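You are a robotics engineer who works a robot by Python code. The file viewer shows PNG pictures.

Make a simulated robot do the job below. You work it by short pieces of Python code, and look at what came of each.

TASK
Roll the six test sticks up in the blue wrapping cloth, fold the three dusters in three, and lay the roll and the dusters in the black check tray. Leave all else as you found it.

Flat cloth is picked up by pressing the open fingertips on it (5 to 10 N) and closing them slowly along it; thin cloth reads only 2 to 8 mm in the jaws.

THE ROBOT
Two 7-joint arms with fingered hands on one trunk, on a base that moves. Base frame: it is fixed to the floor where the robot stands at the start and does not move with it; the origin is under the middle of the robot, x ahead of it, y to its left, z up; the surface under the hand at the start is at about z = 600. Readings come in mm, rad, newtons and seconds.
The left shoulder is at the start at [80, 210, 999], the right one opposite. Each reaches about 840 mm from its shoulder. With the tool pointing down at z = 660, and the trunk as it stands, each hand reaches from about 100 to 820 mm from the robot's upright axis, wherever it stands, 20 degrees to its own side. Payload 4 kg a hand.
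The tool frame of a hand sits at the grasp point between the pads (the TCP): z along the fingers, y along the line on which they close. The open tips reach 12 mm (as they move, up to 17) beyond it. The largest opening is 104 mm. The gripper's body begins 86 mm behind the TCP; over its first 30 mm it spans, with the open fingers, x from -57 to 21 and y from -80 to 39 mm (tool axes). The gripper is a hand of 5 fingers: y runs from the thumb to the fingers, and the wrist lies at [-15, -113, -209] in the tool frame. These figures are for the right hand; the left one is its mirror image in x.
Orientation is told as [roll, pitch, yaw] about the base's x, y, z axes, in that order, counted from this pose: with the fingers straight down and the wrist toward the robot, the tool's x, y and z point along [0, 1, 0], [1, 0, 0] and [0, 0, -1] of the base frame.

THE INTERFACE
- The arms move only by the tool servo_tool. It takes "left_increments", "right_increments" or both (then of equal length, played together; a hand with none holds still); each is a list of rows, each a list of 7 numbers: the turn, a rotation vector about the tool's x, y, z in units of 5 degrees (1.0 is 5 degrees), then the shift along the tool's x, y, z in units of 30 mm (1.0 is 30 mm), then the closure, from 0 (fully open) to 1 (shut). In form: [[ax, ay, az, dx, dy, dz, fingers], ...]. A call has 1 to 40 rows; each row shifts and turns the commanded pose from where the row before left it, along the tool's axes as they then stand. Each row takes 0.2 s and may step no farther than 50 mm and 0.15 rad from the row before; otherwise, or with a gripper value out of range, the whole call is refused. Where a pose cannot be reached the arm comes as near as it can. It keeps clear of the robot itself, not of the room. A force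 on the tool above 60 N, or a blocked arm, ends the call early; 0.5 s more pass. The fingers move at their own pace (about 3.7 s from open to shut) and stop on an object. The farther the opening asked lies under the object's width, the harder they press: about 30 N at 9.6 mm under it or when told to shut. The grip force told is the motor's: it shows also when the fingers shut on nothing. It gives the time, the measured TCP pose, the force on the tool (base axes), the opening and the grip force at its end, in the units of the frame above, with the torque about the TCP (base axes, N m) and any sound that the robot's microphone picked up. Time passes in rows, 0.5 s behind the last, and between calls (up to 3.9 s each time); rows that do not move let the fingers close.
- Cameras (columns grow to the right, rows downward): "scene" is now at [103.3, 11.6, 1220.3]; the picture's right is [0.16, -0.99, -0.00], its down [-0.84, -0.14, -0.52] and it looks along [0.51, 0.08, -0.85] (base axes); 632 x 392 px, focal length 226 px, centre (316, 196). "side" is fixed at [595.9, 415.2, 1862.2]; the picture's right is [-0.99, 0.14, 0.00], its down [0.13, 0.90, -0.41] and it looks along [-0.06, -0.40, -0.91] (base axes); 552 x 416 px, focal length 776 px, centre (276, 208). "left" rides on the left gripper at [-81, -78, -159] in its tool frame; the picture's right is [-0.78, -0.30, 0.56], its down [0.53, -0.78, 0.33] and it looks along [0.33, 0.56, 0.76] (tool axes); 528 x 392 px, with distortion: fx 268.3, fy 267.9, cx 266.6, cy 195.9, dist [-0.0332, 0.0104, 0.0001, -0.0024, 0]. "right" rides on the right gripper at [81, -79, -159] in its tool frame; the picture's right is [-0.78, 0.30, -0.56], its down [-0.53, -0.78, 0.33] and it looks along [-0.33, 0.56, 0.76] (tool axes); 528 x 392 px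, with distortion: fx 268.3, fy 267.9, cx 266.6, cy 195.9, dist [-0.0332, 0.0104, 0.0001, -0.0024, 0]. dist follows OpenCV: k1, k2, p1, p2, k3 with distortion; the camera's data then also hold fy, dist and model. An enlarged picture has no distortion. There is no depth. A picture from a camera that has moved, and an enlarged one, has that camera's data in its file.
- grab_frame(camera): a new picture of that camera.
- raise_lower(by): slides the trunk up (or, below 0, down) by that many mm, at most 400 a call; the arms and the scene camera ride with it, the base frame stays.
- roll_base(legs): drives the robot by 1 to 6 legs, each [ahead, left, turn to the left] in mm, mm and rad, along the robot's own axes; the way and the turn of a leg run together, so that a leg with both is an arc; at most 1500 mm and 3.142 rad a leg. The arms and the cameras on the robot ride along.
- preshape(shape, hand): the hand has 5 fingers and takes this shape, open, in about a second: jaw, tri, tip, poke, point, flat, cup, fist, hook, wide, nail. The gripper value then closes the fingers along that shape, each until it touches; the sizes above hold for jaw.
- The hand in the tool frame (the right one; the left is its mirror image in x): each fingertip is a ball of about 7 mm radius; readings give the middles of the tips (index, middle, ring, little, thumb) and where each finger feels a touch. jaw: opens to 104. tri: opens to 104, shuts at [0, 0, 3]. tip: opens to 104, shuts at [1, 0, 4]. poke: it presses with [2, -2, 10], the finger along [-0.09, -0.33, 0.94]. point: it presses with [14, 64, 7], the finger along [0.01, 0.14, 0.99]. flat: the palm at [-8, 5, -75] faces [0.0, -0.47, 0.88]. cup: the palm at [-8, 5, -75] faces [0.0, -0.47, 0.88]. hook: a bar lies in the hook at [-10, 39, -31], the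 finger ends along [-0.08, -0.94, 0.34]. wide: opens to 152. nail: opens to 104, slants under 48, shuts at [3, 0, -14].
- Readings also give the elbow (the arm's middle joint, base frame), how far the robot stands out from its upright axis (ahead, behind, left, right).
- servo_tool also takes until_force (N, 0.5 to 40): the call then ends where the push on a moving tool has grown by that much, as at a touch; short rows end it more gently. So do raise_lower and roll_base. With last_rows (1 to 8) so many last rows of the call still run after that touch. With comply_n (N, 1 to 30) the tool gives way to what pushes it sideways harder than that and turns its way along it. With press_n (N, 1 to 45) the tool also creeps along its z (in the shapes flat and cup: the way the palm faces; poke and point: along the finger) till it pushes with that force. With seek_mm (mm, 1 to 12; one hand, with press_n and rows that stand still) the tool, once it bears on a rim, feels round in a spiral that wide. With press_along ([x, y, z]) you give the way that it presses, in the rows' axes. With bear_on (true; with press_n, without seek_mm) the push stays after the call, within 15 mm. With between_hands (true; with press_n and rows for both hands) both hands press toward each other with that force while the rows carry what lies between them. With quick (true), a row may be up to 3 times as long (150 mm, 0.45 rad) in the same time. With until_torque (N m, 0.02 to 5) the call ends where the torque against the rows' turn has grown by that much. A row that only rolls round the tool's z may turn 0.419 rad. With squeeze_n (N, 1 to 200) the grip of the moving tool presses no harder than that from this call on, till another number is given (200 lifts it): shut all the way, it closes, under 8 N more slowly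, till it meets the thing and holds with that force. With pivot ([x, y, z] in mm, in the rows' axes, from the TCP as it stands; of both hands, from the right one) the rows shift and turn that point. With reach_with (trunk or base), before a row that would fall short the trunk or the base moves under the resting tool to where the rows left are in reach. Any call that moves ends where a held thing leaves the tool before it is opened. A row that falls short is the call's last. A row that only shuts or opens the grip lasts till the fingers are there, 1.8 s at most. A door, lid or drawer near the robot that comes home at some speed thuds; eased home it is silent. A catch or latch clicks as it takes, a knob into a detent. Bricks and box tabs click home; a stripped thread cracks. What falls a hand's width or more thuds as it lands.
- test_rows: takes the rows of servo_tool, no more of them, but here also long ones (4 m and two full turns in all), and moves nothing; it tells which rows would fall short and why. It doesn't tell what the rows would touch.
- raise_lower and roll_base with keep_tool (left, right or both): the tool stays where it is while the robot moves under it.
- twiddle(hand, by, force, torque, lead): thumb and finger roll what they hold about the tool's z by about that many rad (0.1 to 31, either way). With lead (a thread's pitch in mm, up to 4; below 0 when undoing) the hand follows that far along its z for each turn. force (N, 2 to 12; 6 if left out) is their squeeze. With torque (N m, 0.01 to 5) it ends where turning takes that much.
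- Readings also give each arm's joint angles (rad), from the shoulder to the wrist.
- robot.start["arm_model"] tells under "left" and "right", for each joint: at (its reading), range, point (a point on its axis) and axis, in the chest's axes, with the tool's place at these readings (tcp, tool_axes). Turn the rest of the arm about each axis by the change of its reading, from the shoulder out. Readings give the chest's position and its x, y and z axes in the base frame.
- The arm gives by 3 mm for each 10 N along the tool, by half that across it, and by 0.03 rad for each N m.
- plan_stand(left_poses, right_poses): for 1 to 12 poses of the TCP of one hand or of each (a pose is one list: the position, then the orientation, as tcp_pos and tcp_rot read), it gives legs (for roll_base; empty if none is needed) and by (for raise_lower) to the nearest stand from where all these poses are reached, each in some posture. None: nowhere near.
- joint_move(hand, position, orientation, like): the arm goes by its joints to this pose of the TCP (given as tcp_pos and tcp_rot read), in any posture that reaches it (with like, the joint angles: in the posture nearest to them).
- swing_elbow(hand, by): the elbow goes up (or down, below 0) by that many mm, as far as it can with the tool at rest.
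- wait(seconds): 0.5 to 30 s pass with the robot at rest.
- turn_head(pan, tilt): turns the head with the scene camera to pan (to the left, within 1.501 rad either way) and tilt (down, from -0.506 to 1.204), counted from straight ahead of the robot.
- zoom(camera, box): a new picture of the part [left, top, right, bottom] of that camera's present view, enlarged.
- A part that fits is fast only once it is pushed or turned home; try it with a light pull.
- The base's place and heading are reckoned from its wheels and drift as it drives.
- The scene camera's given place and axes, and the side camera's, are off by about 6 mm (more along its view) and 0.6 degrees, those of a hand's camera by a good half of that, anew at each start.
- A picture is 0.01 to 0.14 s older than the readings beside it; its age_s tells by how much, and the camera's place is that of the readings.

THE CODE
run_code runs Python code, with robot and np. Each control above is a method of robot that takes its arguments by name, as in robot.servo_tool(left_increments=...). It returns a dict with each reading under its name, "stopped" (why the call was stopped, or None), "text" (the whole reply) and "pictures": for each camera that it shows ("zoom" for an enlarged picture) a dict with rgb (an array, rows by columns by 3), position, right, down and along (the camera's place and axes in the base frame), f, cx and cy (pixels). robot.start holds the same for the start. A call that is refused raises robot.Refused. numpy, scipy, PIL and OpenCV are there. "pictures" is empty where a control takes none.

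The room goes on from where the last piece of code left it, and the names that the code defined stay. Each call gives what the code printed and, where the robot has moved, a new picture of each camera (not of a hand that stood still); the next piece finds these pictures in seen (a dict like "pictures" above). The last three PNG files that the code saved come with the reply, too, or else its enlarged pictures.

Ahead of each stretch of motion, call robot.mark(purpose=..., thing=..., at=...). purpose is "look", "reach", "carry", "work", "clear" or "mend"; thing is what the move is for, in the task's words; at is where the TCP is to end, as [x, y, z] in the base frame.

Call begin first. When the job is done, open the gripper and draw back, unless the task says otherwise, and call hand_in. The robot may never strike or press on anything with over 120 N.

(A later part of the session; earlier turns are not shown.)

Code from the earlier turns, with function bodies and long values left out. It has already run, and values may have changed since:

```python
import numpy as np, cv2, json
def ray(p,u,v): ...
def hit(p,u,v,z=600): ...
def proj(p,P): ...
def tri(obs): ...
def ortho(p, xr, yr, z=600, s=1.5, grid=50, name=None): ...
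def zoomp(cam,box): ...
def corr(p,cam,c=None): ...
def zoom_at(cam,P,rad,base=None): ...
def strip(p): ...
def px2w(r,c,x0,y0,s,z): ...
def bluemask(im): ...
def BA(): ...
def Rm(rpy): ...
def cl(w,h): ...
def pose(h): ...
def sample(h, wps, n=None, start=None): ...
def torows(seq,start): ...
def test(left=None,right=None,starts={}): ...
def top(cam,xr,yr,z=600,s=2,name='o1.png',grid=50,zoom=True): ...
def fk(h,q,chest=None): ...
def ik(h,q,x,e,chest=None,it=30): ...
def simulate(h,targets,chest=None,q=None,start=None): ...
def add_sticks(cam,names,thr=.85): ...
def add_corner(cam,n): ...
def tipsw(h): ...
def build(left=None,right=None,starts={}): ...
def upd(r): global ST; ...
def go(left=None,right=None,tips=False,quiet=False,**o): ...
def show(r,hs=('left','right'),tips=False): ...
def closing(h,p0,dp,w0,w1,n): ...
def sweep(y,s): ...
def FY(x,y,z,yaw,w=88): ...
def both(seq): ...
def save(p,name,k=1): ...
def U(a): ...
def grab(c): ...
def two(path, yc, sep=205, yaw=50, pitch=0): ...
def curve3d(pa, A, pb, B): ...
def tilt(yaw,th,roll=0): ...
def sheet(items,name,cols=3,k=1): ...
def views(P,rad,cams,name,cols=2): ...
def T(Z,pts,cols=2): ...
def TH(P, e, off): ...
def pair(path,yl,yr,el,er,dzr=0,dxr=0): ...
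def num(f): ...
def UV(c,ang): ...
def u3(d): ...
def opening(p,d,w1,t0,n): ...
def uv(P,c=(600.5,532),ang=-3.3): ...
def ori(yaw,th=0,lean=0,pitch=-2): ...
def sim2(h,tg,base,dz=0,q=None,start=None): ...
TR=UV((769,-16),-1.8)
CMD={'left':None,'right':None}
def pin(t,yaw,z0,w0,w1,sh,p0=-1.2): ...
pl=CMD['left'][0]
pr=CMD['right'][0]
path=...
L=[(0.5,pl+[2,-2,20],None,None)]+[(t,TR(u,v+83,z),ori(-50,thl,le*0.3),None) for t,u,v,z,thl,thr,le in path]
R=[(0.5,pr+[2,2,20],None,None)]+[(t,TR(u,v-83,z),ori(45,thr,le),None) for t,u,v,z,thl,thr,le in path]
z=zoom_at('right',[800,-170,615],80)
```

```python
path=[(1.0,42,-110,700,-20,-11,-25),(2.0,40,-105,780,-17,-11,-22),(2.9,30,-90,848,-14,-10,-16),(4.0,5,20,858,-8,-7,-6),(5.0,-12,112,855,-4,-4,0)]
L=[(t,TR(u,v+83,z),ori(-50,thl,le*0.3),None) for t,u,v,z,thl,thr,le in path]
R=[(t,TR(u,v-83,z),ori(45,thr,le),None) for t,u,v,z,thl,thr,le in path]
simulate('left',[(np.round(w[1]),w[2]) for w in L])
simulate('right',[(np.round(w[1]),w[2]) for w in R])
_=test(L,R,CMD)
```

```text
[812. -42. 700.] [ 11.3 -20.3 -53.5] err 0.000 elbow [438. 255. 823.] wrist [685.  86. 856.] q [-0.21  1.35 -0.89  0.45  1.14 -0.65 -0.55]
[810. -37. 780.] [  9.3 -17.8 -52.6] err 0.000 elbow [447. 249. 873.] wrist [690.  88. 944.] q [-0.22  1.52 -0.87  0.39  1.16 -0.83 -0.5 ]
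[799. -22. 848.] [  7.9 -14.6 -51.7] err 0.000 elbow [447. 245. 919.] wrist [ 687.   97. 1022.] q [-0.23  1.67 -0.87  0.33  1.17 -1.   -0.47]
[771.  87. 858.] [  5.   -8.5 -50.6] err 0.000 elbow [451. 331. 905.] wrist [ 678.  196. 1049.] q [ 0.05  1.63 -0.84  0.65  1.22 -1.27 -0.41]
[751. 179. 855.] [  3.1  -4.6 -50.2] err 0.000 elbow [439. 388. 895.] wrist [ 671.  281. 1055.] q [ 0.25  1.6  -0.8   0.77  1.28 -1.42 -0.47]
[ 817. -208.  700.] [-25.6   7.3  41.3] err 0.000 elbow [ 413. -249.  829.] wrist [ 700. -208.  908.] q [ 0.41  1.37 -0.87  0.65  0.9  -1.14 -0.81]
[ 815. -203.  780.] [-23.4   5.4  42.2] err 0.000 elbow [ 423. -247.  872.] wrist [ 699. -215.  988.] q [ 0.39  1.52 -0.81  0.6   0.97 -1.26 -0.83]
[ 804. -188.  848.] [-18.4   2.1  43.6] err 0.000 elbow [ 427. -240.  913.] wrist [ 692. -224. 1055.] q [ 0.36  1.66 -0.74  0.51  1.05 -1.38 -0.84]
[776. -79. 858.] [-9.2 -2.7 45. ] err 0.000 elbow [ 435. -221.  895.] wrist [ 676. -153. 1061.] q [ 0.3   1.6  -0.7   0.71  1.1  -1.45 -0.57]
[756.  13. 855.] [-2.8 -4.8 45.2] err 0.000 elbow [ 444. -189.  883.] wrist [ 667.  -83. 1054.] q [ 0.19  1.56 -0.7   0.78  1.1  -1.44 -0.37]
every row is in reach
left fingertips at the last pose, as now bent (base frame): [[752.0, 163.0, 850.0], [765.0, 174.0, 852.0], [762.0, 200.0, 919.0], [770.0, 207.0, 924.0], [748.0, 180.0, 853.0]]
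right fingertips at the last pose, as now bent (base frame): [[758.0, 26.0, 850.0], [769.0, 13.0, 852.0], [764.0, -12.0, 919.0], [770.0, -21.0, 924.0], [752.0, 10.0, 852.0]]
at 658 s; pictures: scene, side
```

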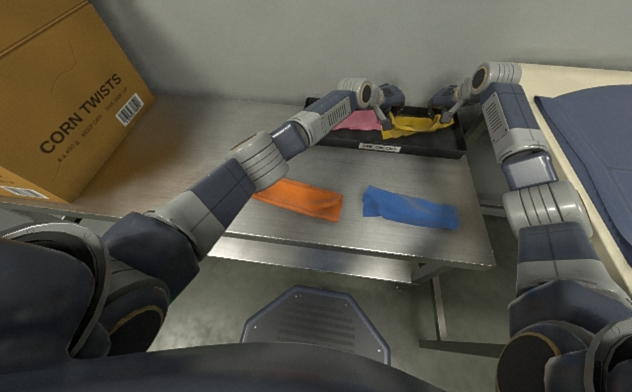

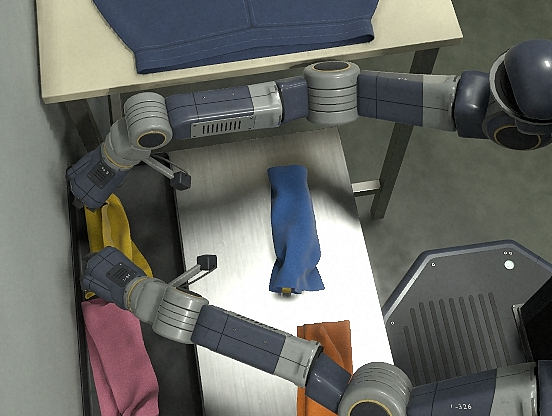

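```python
robot.mark(purpose='mend',thing='yellow duster',at=TR(46,-195,838))
path=[(1.0,42,-112,700,-20,-11,-25),(2.0,43,-112,780,-19,-12,-24),(2.9,44,-112,840,-18,-14,-22)]
L=[(t,TR(u,v+83.5,z),ori(-50,thl,le*0.3),None) for t,u,v,z,thl,thr,le in path]
R=[(t,TR(u,v-83.5,z),ori(45,thr,le),None) for t,u,v,z,thl,thr,le in path]
simulate('left',[(np.round(w[1]),w[2]) for w in L])
simulate('right',[(np.round(w[1]),w[2]) for w in R])
r=go(L,R,tips=True)
Z=views([800,-130,720],170,['scene','side','left','right'],'v.png')
```

```text
[812. -43. 700.] [ 11.3 -20.3 -53.5] err 0.000 elbow [438. 254. 823.] wrist [685.  85. 856.] q [-0.21  1.35 -0.89  0.44  1.14 -0.65 -0.55]
[813. -43. 780.] [ 10.6 -19.4 -53.2] err 0.000 elbow [446. 248. 869.] wrist [688.  84. 939.] q [-0.23  1.51 -0.88  0.4   1.15 -0.79 -0.5 ]
[814. -43. 840.] [ 10.1 -18.4 -52.9] err 0.000 elbow [443. 228. 916.] wrist [ 692.   82. 1002.] q [-0.29  1.67 -0.85  0.24  1.18 -0.88 -0.55]
[ 817. -210.  700.] [-25.6   7.3  41.3] err 0.000 elbow [ 413. -250.  829.] wrist [ 700. -210.  908.] q [ 0.41  1.37 -0.87  0.65  0.9  -1.14 -0.82]
[ 818. -210.  780.] [-25.5   5.9  41.6] err 0.000 elbow [ 422. -249.  872.] wrist [ 698. -214.  986.] q [ 0.39  1.52 -0.83  0.61  0.95 -1.24 -0.83]
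[ 819. -210.  840.] [-25.4   3.1  42. ] err 0.000 elbow [ 425. -245.  905.] wrist [ 692. -222. 1041.] q [ 0.38  1.63 -0.78  0.54  0.99 -1.29 -0.86]
t 662.3 stopped None
  left [815.6, -43.6, 837.1] [ 10.1 -18.5 -52.9] err [ 1.8 -0.5 -1.6] F [-0.5, -1.5, 2.9] w 12.2 gf 12.3 touch None
   tips [[-8.6, 12.5, 2.6], [-1.0, -3.9, 0.1]] j [-0.286, 1.655, -0.843, 0.26, 1.168, -0.876, -0.543] elb [443.0, 230.0, 914.0]
  right [818.2, -210.3, 838.2] [-25.4   2.7  41.9] err [-0.9 -0.3 -0.5] F [-3.4, 0.4, -2.5] w 8.9 gf 11.7 touch None
   tips [[8.5, 12.3, 4.4], [1.1, -3.9, 1.3]] j [0.4, 1.611, -0.768, 0.592, 0.977, -1.299, -0.838] elb [422.0, -249.0, 900.0]
at 662 s; pictures: scene, right, left, side, v.png
```

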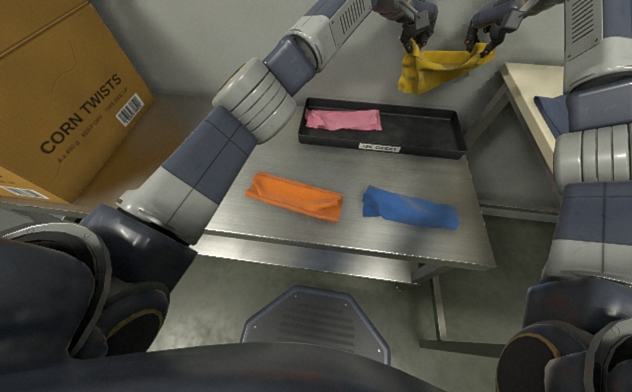

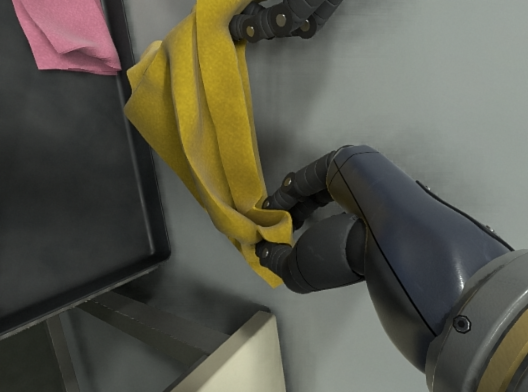

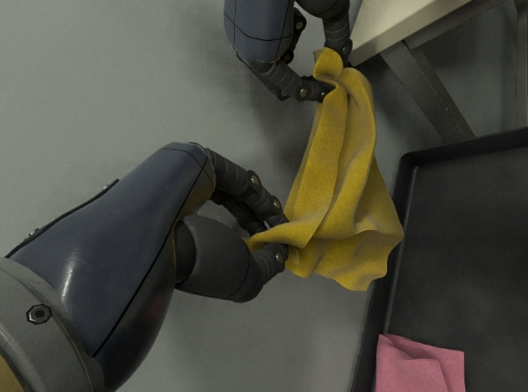

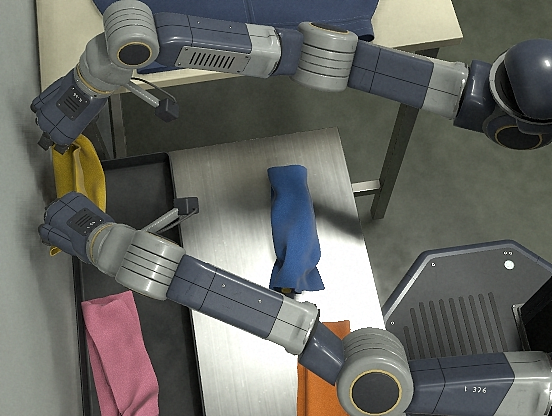

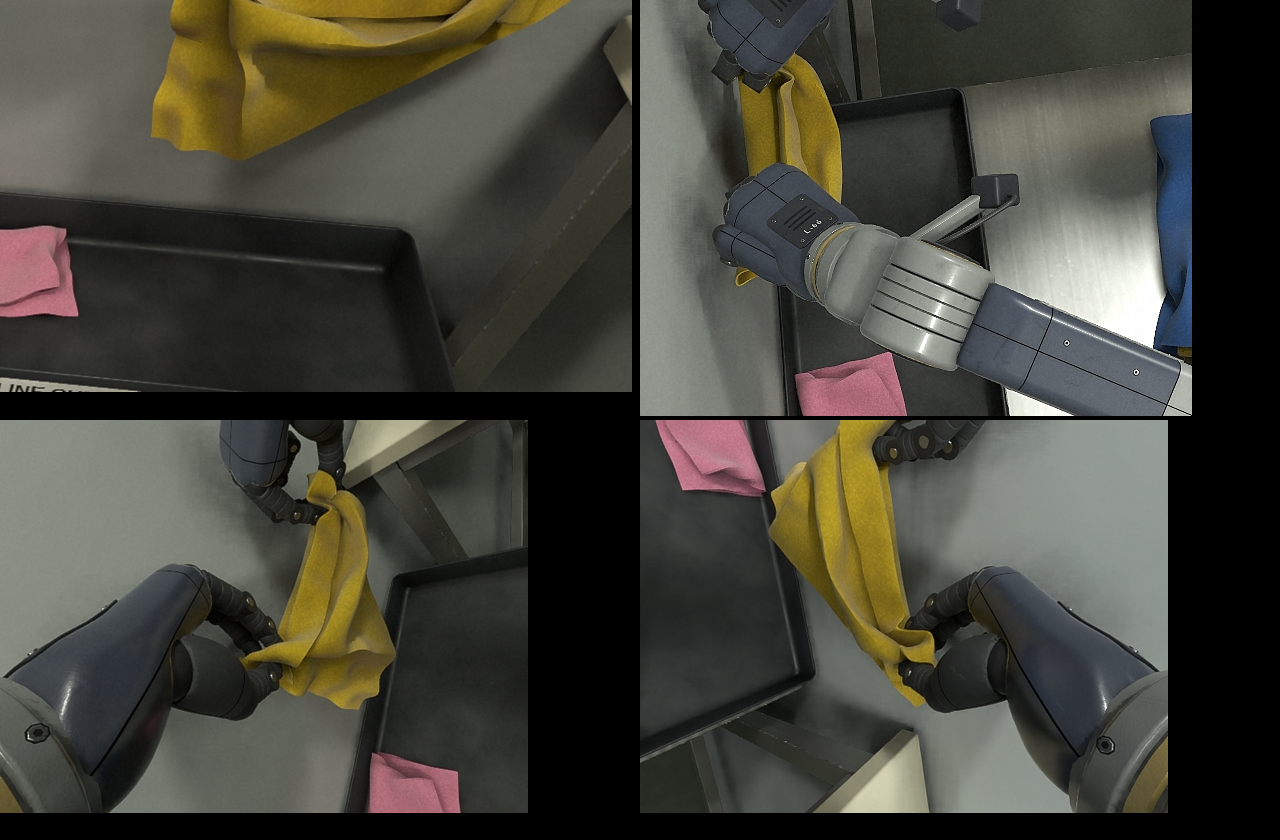

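```python
Z=views([810,-90,770],110,['scene','side','left','right'],'v.png')
z=zoom_at('scene',[810,-125,790],130); save(z,'p1.png',2)
z=zoom_at('left',[810,-60,780],70); save(z,'p2.png',2)
```

```text
at 662 s; pictures: v.png, p1.png, p2.png
```

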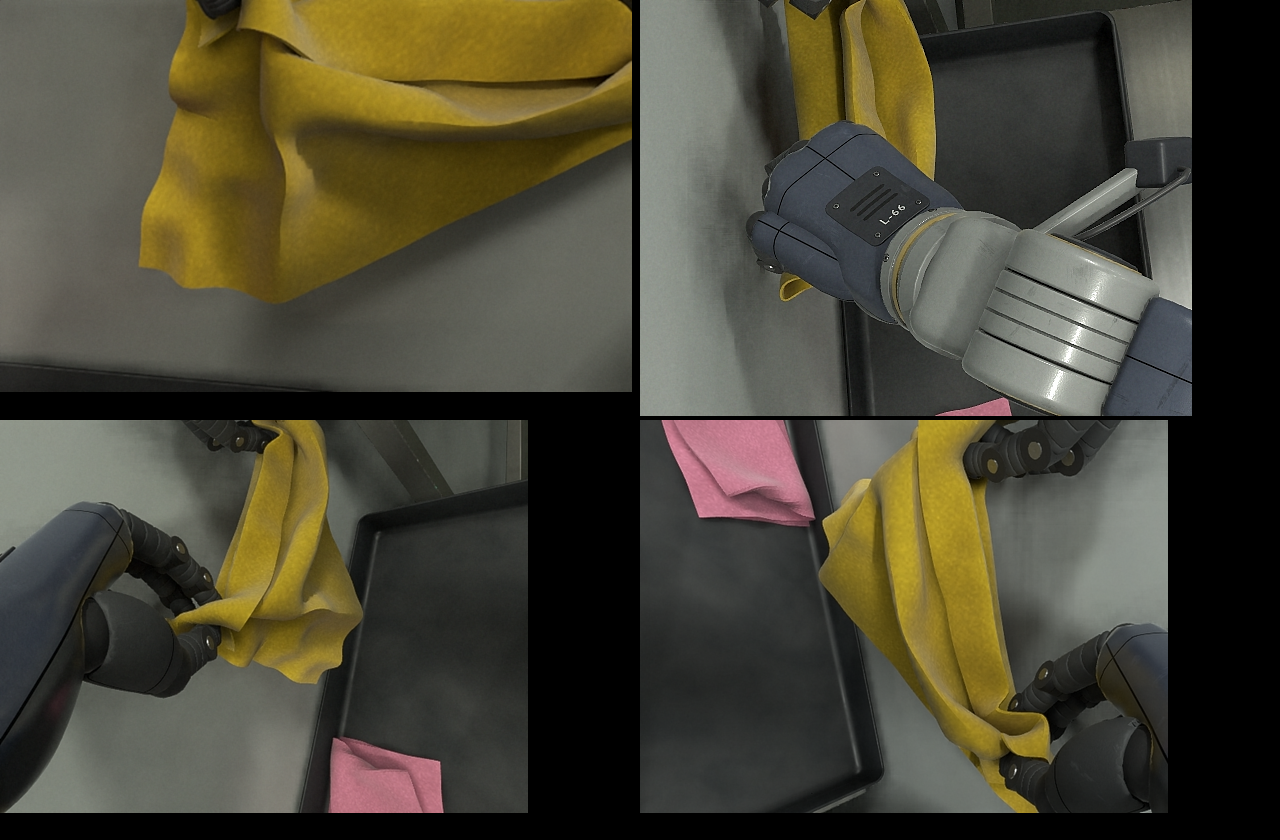

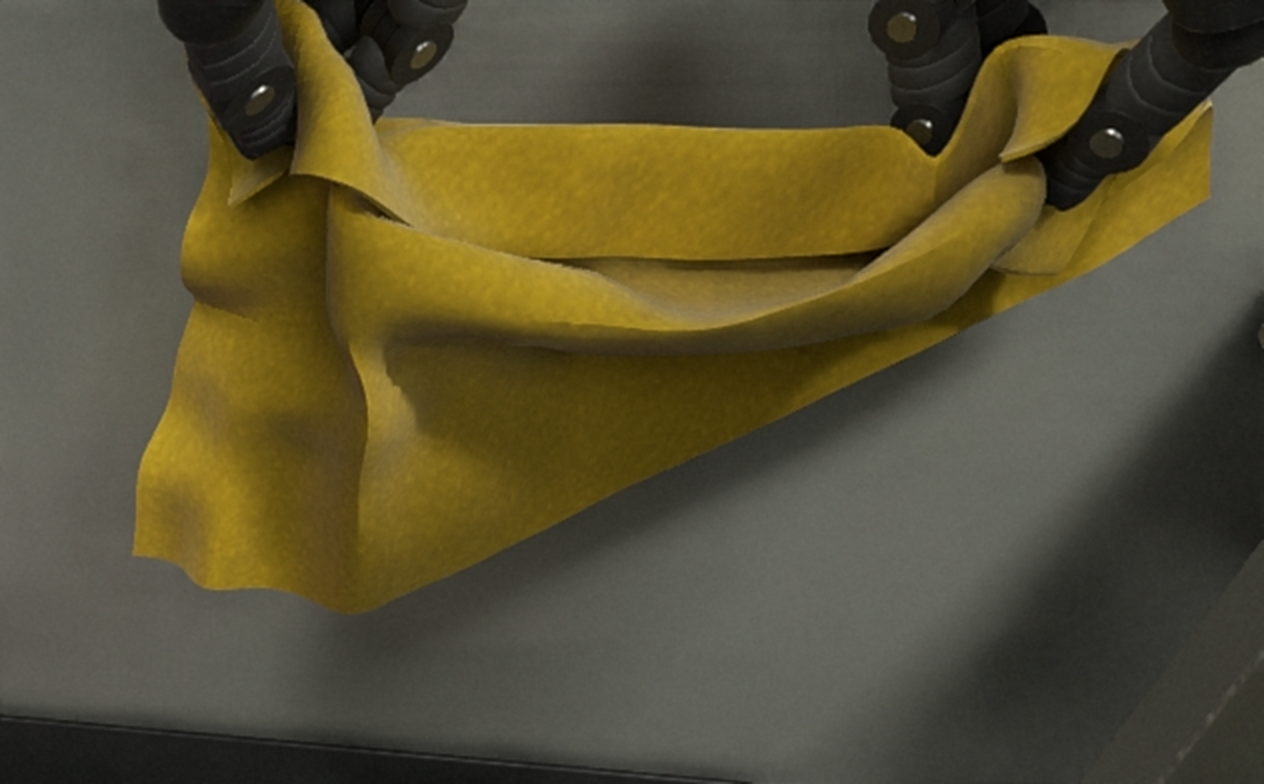

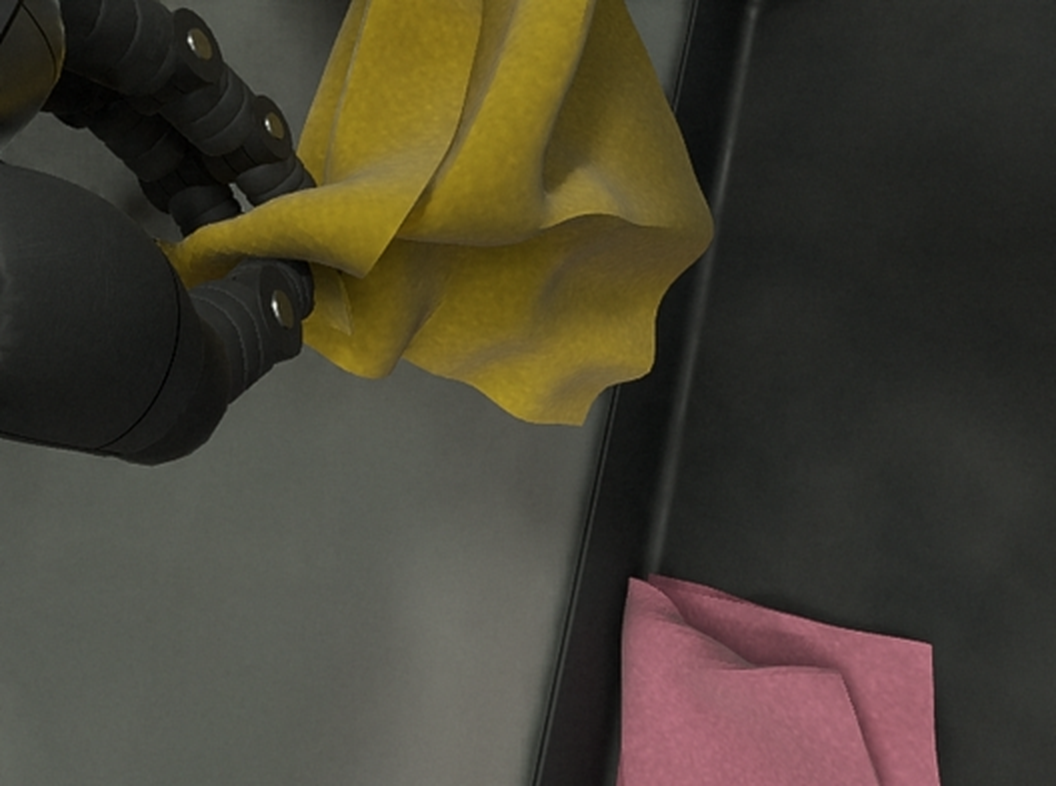

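```python
T(Z,[(140,266),(318,683)]); T(Z,[(278,302),(361,615),(820,575)])
PL=[(1.4,50,-30,735,-20),(1.9,48,-30,708,-20),(2.5,18,-31,688,-15),(3.1,-14,-33,660,-10),(3.7,-34,-34,632,-6)]
PR=[(1.4,45,-196,735,-12),(1.9,44,-196,708,-11),(2.5,36,-196,688,-9),(3.1,24,-195,662,-6),(3.7,14,-193,636,-4)]
L=[(t,TR(u,v,z),ori(-50+(44-u)*0.15,th,-6),None) for t,u,v,z,th in PL]
R=[(t,TR(u,v,z),ori(45+(44-u)*0.2,th,-25),None) for t,u,v,z,th in PR]
simulate('left',[(np.round(w[1]),w[2]) for w in L])
simulate('right',[(np.round(w[1]),w[2]) for w in R])
_=test(L,R,CMD)
```

```text
[809.  -45.7 728. ] [0.3 0.3]
[784.1 -97.3 735.1] [0.4 0.3 0.6]
[820. -44. 735.] [ 12.4 -18.9 -54.2] err 0.000 elbow [442. 239. 852.] wrist [693.  80. 895.] q [-0.26  1.45 -0.86  0.34  1.15 -0.71 -0.59]
[818. -44. 708.] [ 12.3 -19.  -53.9] err 0.000 elbow [439. 242. 837.] wrist [691.  80. 867.] q [-0.25  1.4  -0.87  0.36  1.15 -0.66 -0.59]
[788. -46. 688.] [  7.  -16.6 -48. ] err 0.000 elbow [437. 262. 817.] wrist [667.  72. 856.] q [-0.19  1.32 -0.94  0.56  1.01 -0.72 -0.27]
[756. -49. 660.] [  2.2 -13.4 -42.1] err 0.000 elbow [432. 273. 797.] wrist [643.  63. 838.] q [-0.15  1.25 -0.99  0.71  0.88 -0.79  0.  ]
[736. -51. 632.] [ -1.  -10.4 -38.5] err 0.000 elbow [427. 275. 784.] wrist [631.  56. 817.] q [-0.15  1.2  -1.01  0.75  0.84 -0.82  0.13]
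[ 820. -210.  735.] [-26.3   6.5  41.1] err 0.000 elbow [ 417. -249.  845.] wrist [ 699. -210.  941.] q [ 0.4   1.43 -0.84  0.64  0.9  -1.18 -0.81]
[ 819. -211.  708.] [-25.6   7.3  41.3] err 0.000 elbow [ 415. -248.  834.] wrist [ 702. -211.  916.] q [ 0.4   1.39 -0.85  0.63  0.9  -1.15 -0.83]
[ 811. -211.  688.] [-24.    9.5  43. ] err 0.000 elbow [ 415. -246.  828.] wrist [ 704. -213.  901.] q [ 0.4   1.37 -0.86  0.61  0.91 -1.16 -0.87]
[ 799. -210.  662.] [-21.3  12.5  45.7] err 0.000 elbow [ 414. -243.  822.] wrist [ 708. -215.  882.] q [ 0.39  1.35 -0.86  0.57  0.93 -1.19 -0.92]
[ 789. -208.  636.] [-19.3  14.6  48. ] err 0.000 elbow [ 413. -240.  814.] wrist [ 709. -215.  861.] q [ 0.38  1.32 -0.87  0.55  0.94 -1.2  -0.97]
every row is in reach
left fingertips at the last pose, as now bent (base frame): [[741.0, -66.0, 630.0], [752.0, -52.0, 631.0], [741.0, -20.0, 694.0], [747.0, -10.0, 698.0], [733.0, -49.0, 630.0]]
right fingertips at the last pose, as now bent (base frame): [[791.0, -196.0, 626.0], [803.0, -206.0, 632.0], [799.0, -201.0, 704.0], [807.0, -206.0, 712.0], [786.0, -210.0, 634.0]]
at 662 s; pictures: scene, side
```

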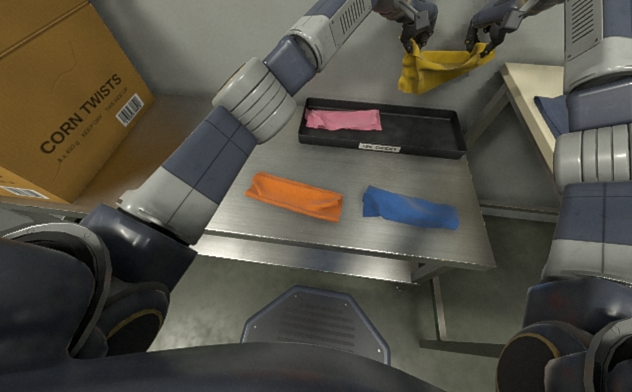

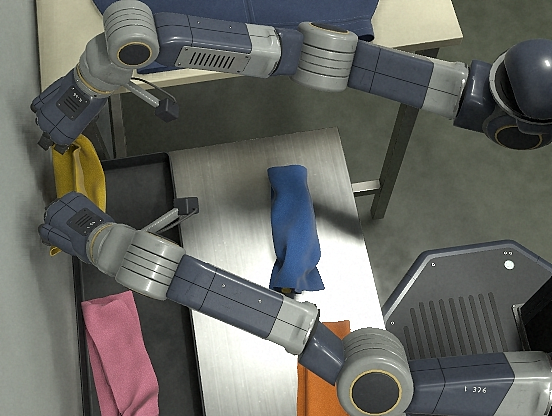

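```python
robot.mark(purpose='mend',thing='yellow duster',at=TR(-27,-33,630))
PL=[(1.3,50,-30,738,-20),(1.8,49,-30,715,-20),(2.3,28,-30,701,-17),(2.9,0,-31,679,-12),(3.5,-24,-33,650,-7),(4.0,-28,-33,632,-6)]
PR=[(1.3,45,-196,738,-12),(1.8,44,-196,715,-11),(2.3,37,-196,701,-9),(2.9,26,-195,679,-6),(3.5,14,-194,651,-4),(4.0,12,-194,636,-4)]
L=[(t,TR(u,v,z),ori(-50+(44-u)*0.15,th,-6),None) for t,u,v,z,th in PL]
R=[(t,TR(u,v,z),ori(45+(44-u)*0.2,th,-25),None) for t,u,v,z,th in PR]
r=go(L,R,tips=True)
Z=views([780,-130,620],140,['scene','side','left','right'],'v.png')
```

```text
t 667.4 stopped None
  left [742.8, -49.4, 630.5] [ -0.9 -10.3 -39.4] err [ 0.7  0.5 -1.5] F [0.7, -1.8, 0.5] w 9.2 gf 12.5 touch None
   tips [[-8.1, 11.8, 3.4], [-0.9, -4.1, 1.4]] j [-0.157, 1.215, -1.009, 0.712, 0.876, -0.805, 0.077] elb [427.0, 274.0, 787.0]
  right [786.6, -208.6, 634.6] [-19.2  14.1  48.1] err [-0.5  0.9 -1.4] F [-1.4, 1.9, 0.1] w 9.2 gf 11.8 touch None
   tips [[8.5, 12.3, 4.4], [1.1, -3.9, 1.3]] j [0.407, 1.306, -0.892, 0.6, 0.963, -1.204, -0.949] elb [407.0, -247.0, 811.0]
at 667 s; pictures: scene, right, left, side, v.png
```

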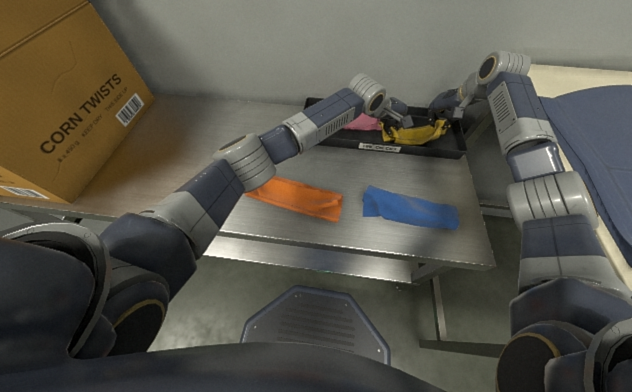

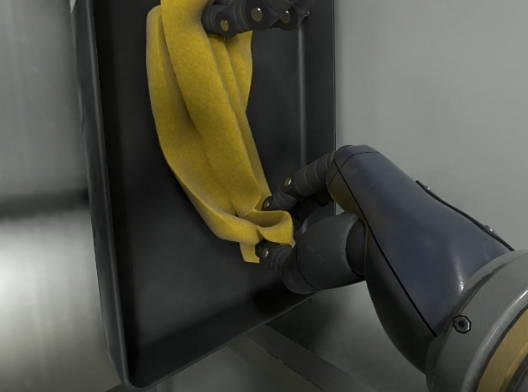

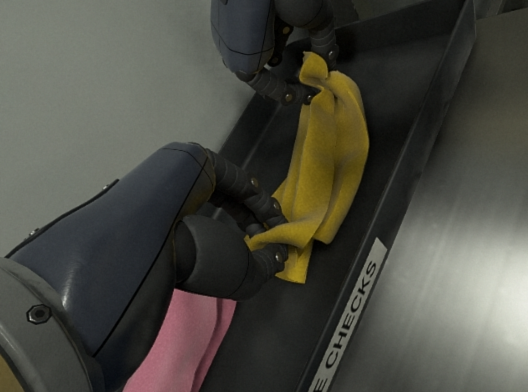

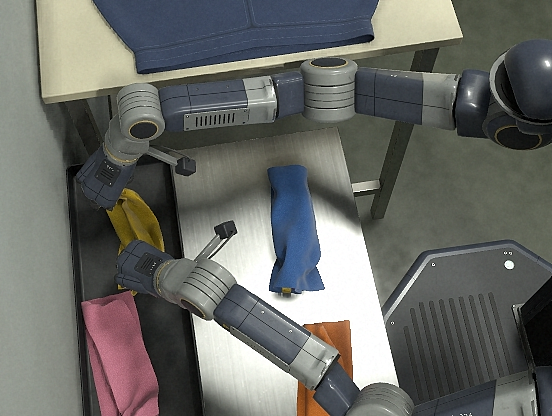

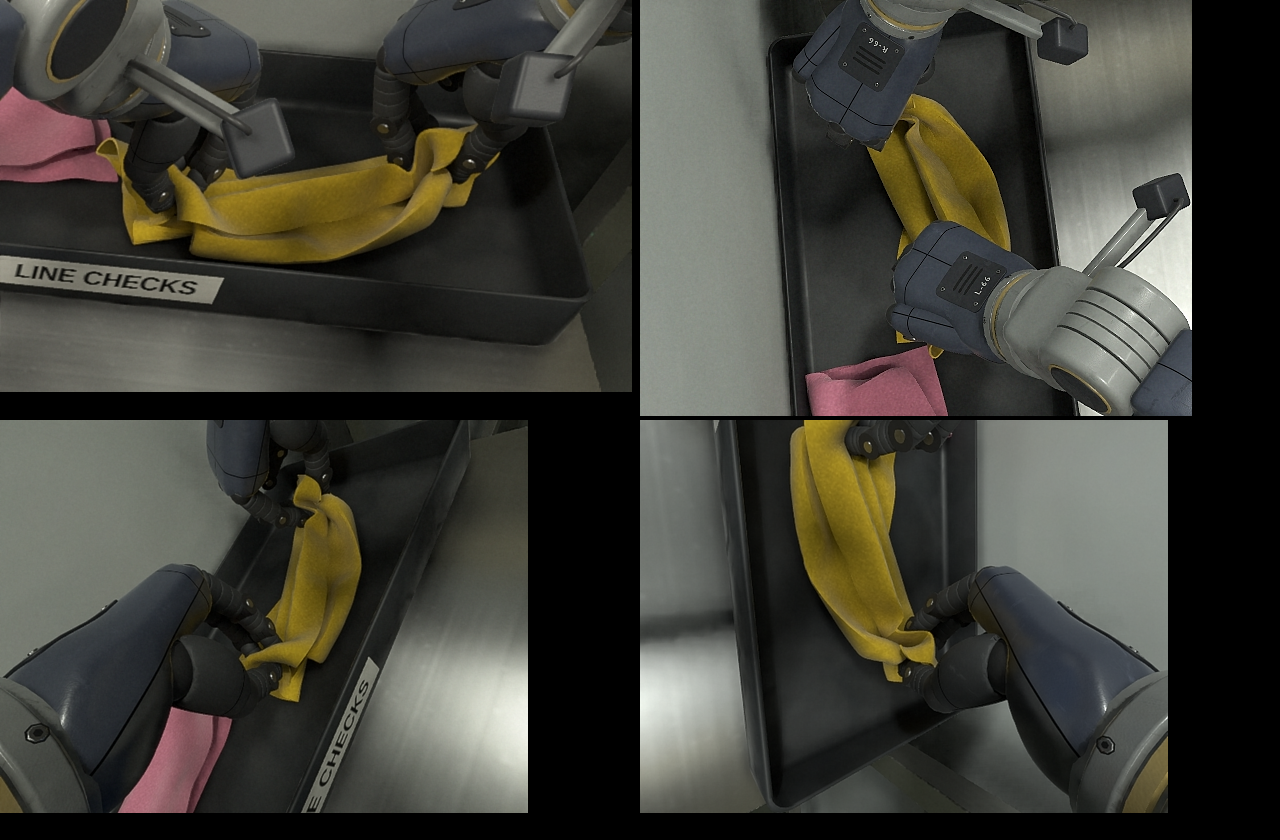

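```python
L=[(0.7,TR(-28,-33,617.5),ori(-40,-8,-4),None),(1.0,None,None,None)]
R=[(0.7,TR(13,-194,627),ori(51,-5,-24),None),(1.0,None,None,None)]
r=go(L,R,tips=True)
Z=views([765,-60,615],70,['scene','side','left','right'],'v.png')
```

```text
t 668.6 stopped None
  left [743.8, -50.5, 619.1] [  2.1 -10.5 -40.5] err [ 1.7 -0.6  1.6] F [1.3, -2.2, 5.0] w 9.5 gf 11.6 touch None
   tips [[-8.1, 11.8, 3.4], [-0.9, -4.1, 1.4]] j [-0.173, 1.203, -1.031, 0.7, 0.831, -0.777, 0.082] elb [426.0, 270.1, 784.0]
  right [787.2, -208.4, 626.1] [-19.3  12.9  48. ] err [-0.9  1.1 -0.9] F [-0.9, 1.3, 0.8] w 9.2 gf 11.7 touch None
   tips [[8.5, 12.3, 4.4], [1.1, -3.9, 1.3]] j [0.415, 1.281, -0.885, 0.607, 0.965, -1.176, -0.958] elb [404.0, -248.0, 804.0]
at 669 s; pictures: scene, right, left, side, v.png
```

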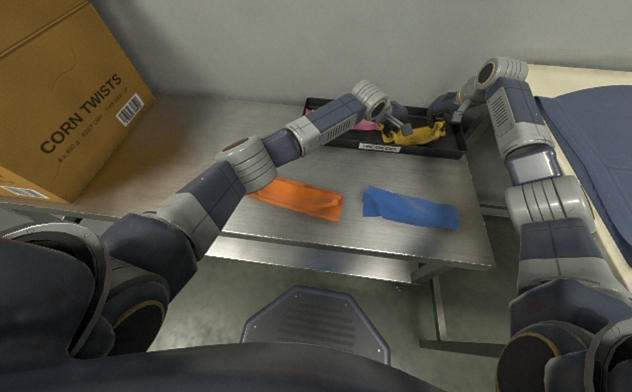

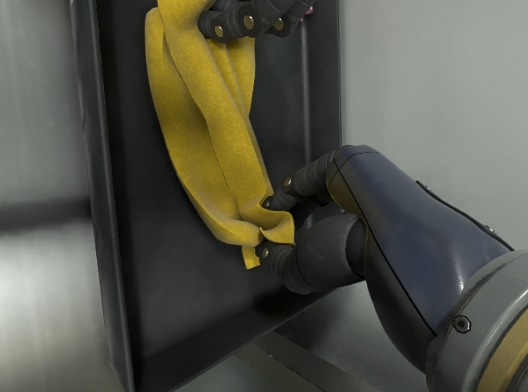

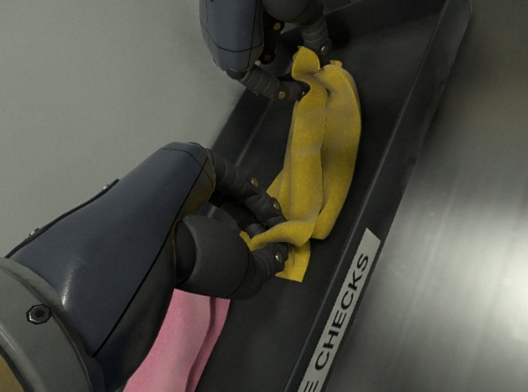

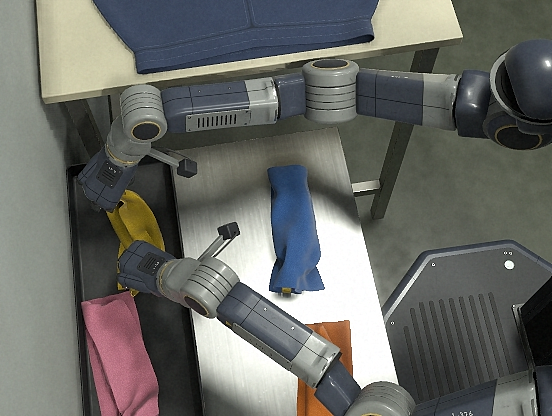

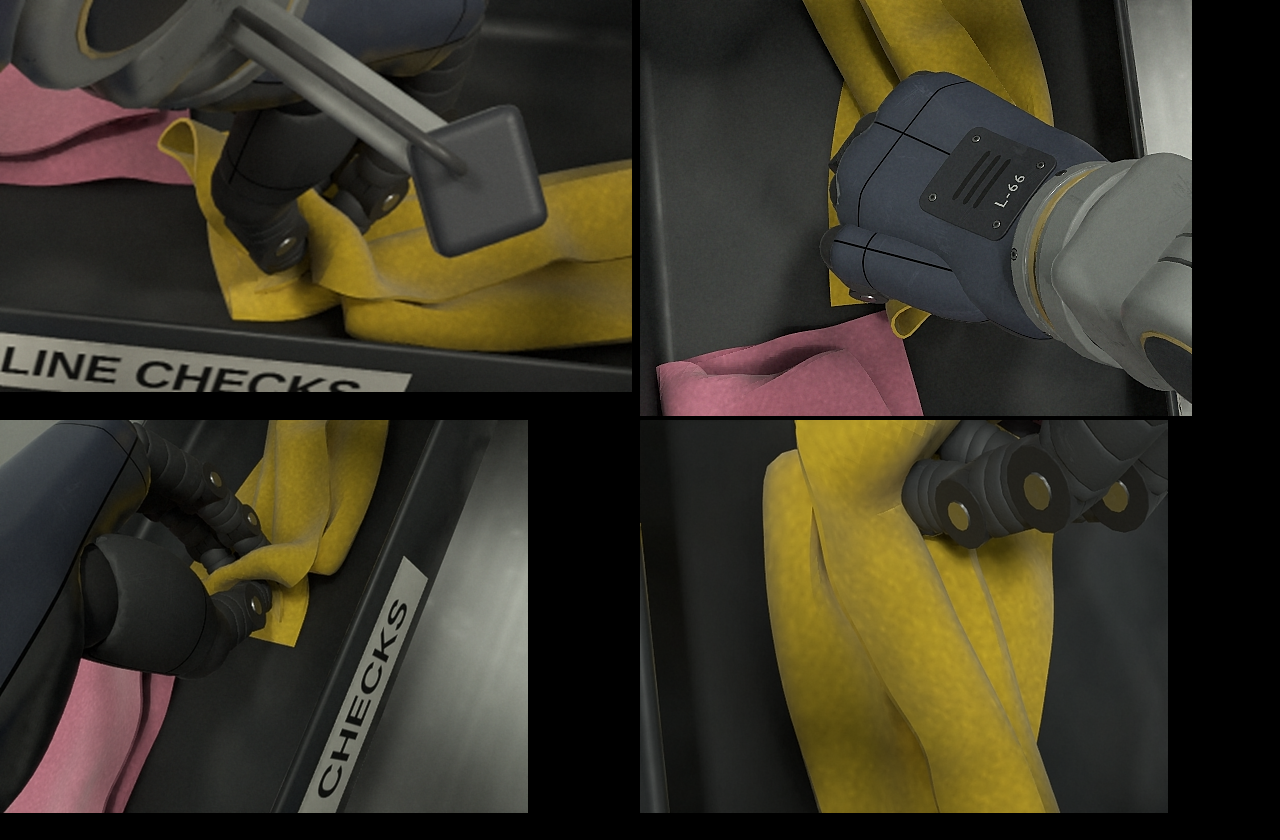

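```python
robot.mark(purpose='carry',thing='yellow duster',at=TR(38,-34,618))
L=[(1.0,TR(8,-35,617.8),ori(-45,-14,-4),None),(2.0,TR(38,-34,618.3),ori(-50,-19,-4),None),(2.3,None,None,None)]
R=[(1.0,TR(28,-199,626),ori(48,-8,-24),None),(2.0,TR(43,-200,625),ori(45,-11,-24),None),(2.3,None,None,None)]
r=go(L,R,tips=True)
Z=views([800,-130,620],140,['scene','side','left','right'],'v.png')
```

```text
t 670.8 stopped None
  left [810.0, -49.8, 620.1] [ 12.6 -16.9 -52.5] err [ 2.  -1.   1.8] F [-1.2, -1.3, 5.8] w 9.5 gf 11.5 touch None
   tips [[-8.1, 11.8, 3.4], [-0.9, -4.1, 1.4]] j [-0.323, 1.295, -0.864, 0.244, 1.15, -0.524, -0.651] elb [426.0, 225.0, 808.0]
  right [817.8, -213.7, 624.2] [-24.5   6.2  41.7] err [-0.5  0.9 -0.8] F [-4.1, 0.8, 0.4] w 9.2 gf 12.0 touch None
   tips [[8.5, 12.3, 4.4], [1.1, -3.9, 1.3]] j [0.412, 1.248, -0.871, 0.606, 0.902, -0.995, -0.876] elb [401.0, -245.0, 795.0]
at 671 s; pictures: scene, right, left, side, v.png
```

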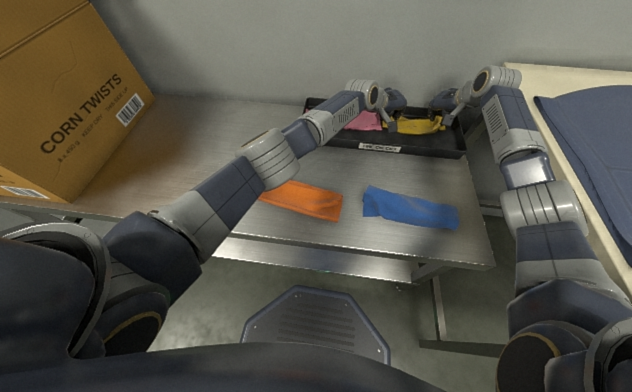

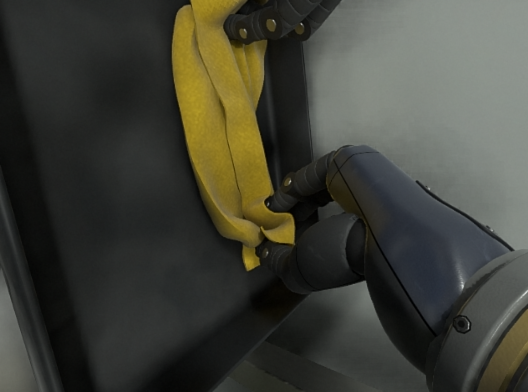

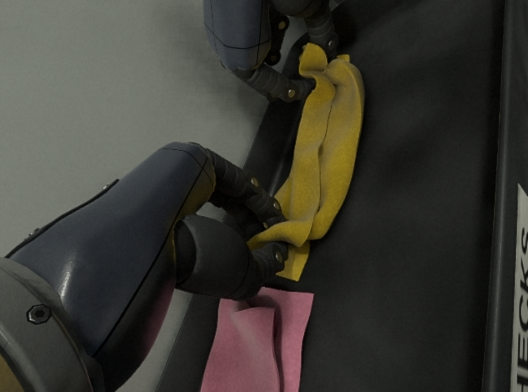

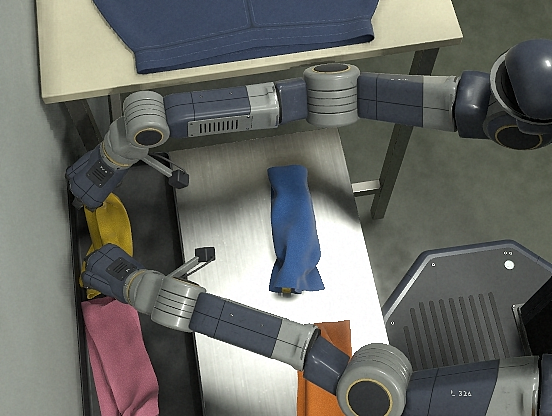

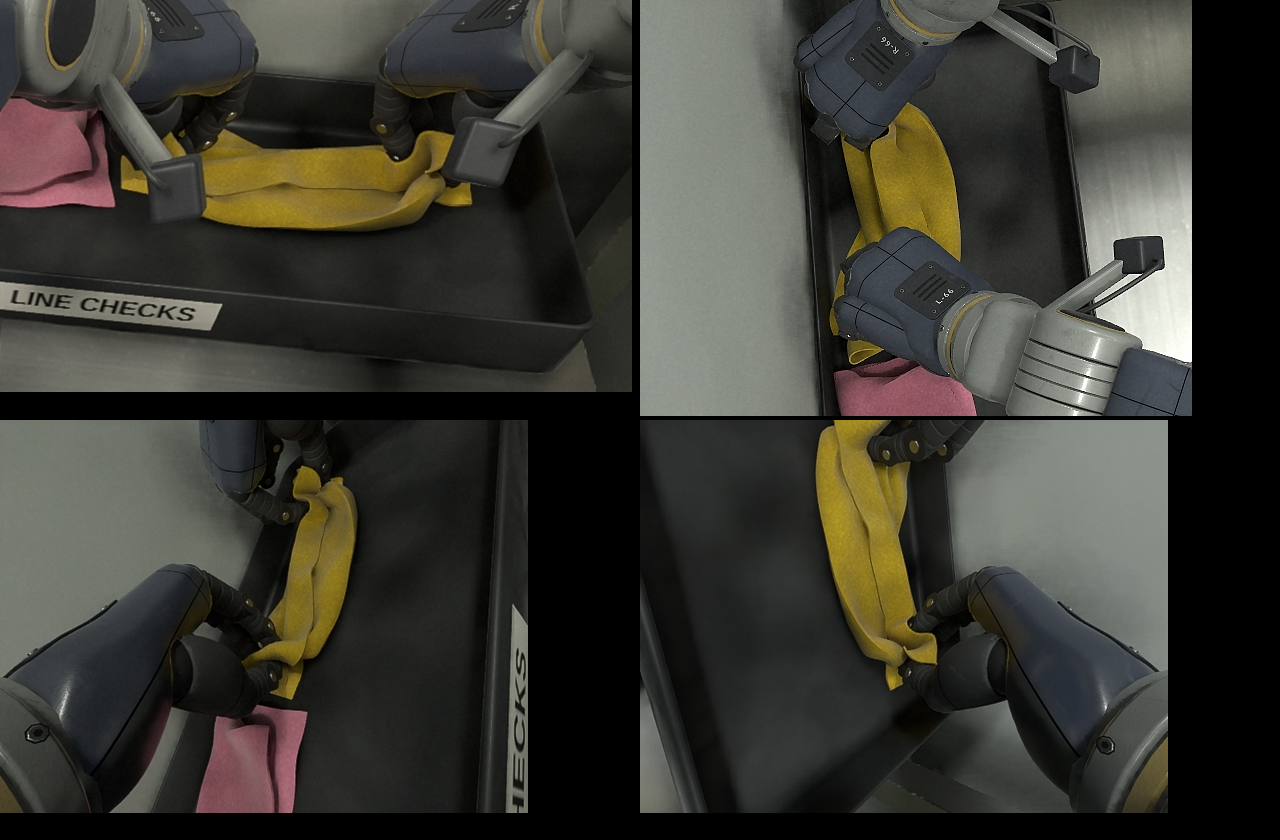

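```python
z=zoomp('side',[280,30,400,120]); save(z,'p1.png',1.5); pc=corr(z,'side')
z2=zoomp('scene',[480,150,632,260]); save(z2,'p2.png',1.5)
z3=zoom_at('scene',[800,-125,615],100); save(z3,'p3.png',2)
```

```text
at 671 s; pictures: p1.png, p2.png, p3.png
```

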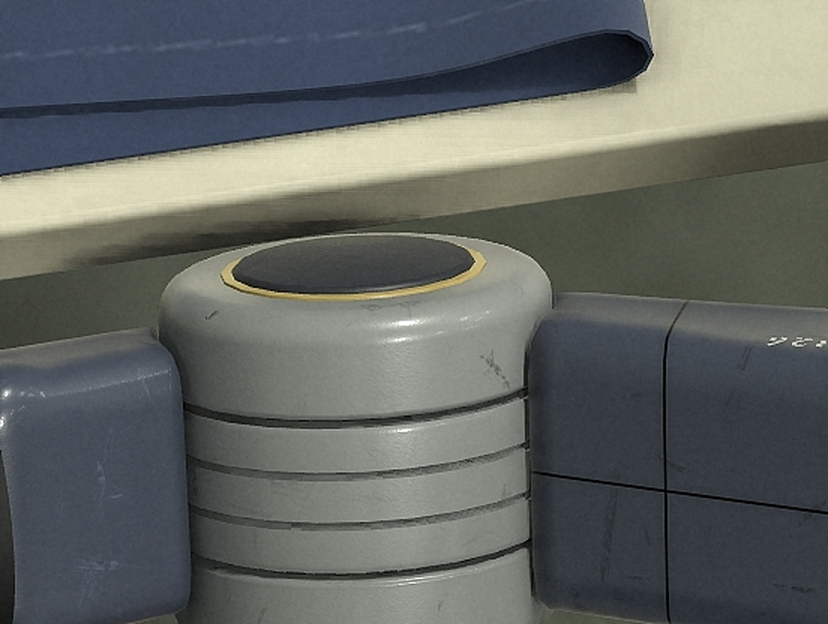

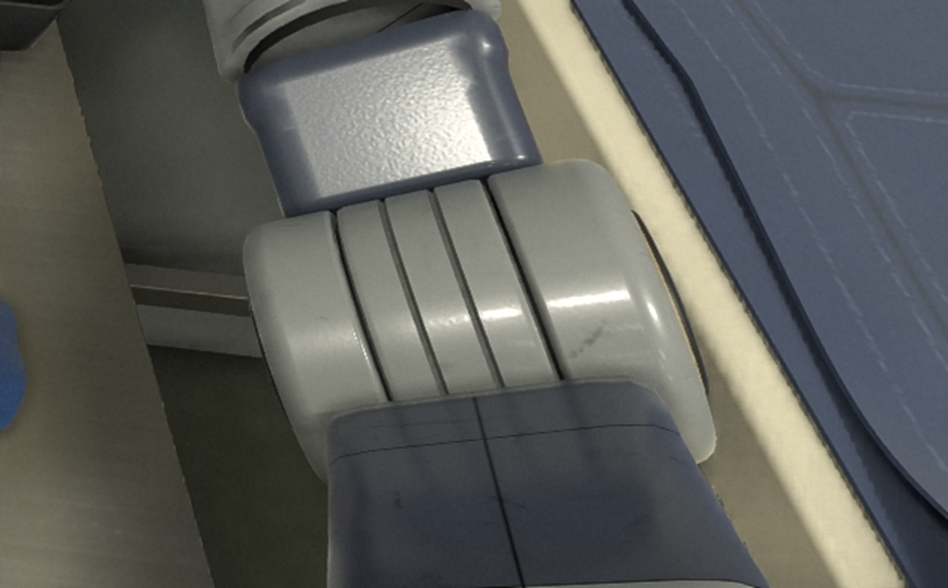

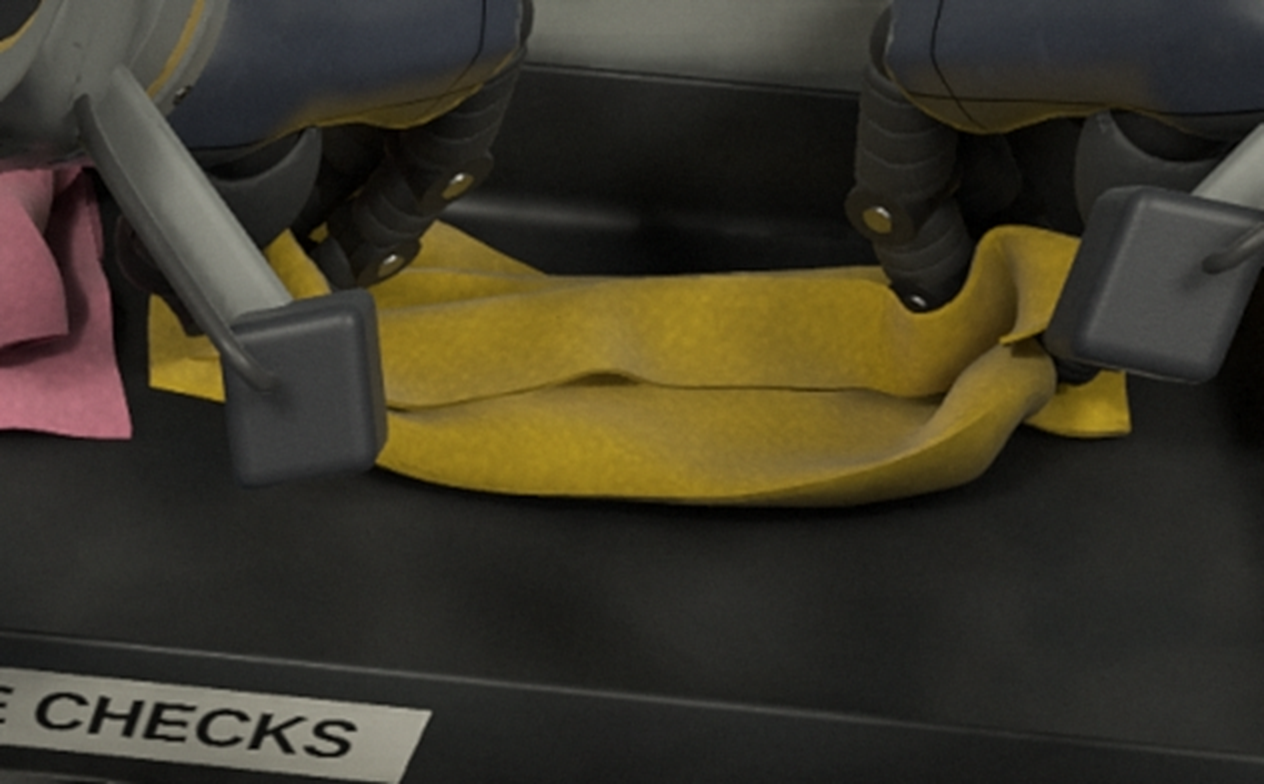

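```python
robot.mark(purpose='mend',thing='yellow duster',at=TR(2,-198,626))
PL=[(0.9,42,-32,660,-19),(1.4,40,-32,662,-19),(2.0,24,-32,646,-15),(2.7,2,-32,626,-11)]
PR=[(0.9,47,-198,668,-11),(1.4,46,-198,670,-11),(2.0,27,-198,652,-5),(2.7,3,-198,630,1)]
L=[(t,TR(u,v,z),ori(-50,th,-4),None) for t,u,v,z,th in PL]
R=[(t,TR(u,v,z),ori(45,th,-25),None) for t,u,v,z,th in PR]
simulate('right',[(np.round(w[1]),w[2]) for w in R])
r=go(L[:2],R[:2],tips=True)
Z=views([800,-130,640],130,['scene','side','left','right'],'v.png')
```

```text
[ 822. -212.  668.] [-25.6   7.3  41.3] err 0.000 elbow [ 412. -243.  818.] wrist [ 705. -212.  876.] q [ 0.39  1.33 -0.87  0.59  0.9  -1.06 -0.85]
[ 821. -212.  670.] [-25.6   7.3  41.3] err 0.000 elbow [ 411. -244.  818.] wrist [ 704. -212.  878.] q [ 0.39  1.33 -0.87  0.6   0.9  -1.07 -0.85]
[ 802. -213.  652.] [-21.5  11.8  42. ] err 0.000 elbow [ 413. -242.  819.] wrist [ 708. -213.  871.] q [ 0.38  1.33 -0.88  0.56  0.91 -1.15 -0.86]
[ 778. -214.  630.] [-17.4  16.2  43. ] err 0.000 elbow [ 411. -242.  813.] wrist [ 707. -214.  858.] q [ 0.38  1.31 -0.89  0.56  0.92 -1.23 -0.85]
t 672.7 stopped None
  left [812.1, -46.7, 660.5] [ 12.6 -16.8 -52.4] err [ 2.1  0.  -1.5] F [0.1, -2.2, 2.3] w 9.5 gf 12.4 touch None
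   tips [[-8.1, 11.8, 3.4], [-0.9, -4.1, 1.4]] j [-0.271, 1.342, -0.951, 0.344, 1.136, -0.6, -0.529] elb [434.0, 238.9, 823.0]
  right [820.5, -211.9, 668.9] [-25.5   7.   41.2] err [-0.7  0.6 -1.1] F [-0.9, 0.3, -2.1] w 9.2 gf 11.9 touch None
   tips [[8.5, 12.3, 4.4], [1.1, -3.9, 1.3]] j [0.407, 1.318, -0.862, 0.634, 0.881, -1.079, -0.833] elb [408.0, -247.0, 815.0]
at 673 s; pictures: scene, right, left, side, v.png
```

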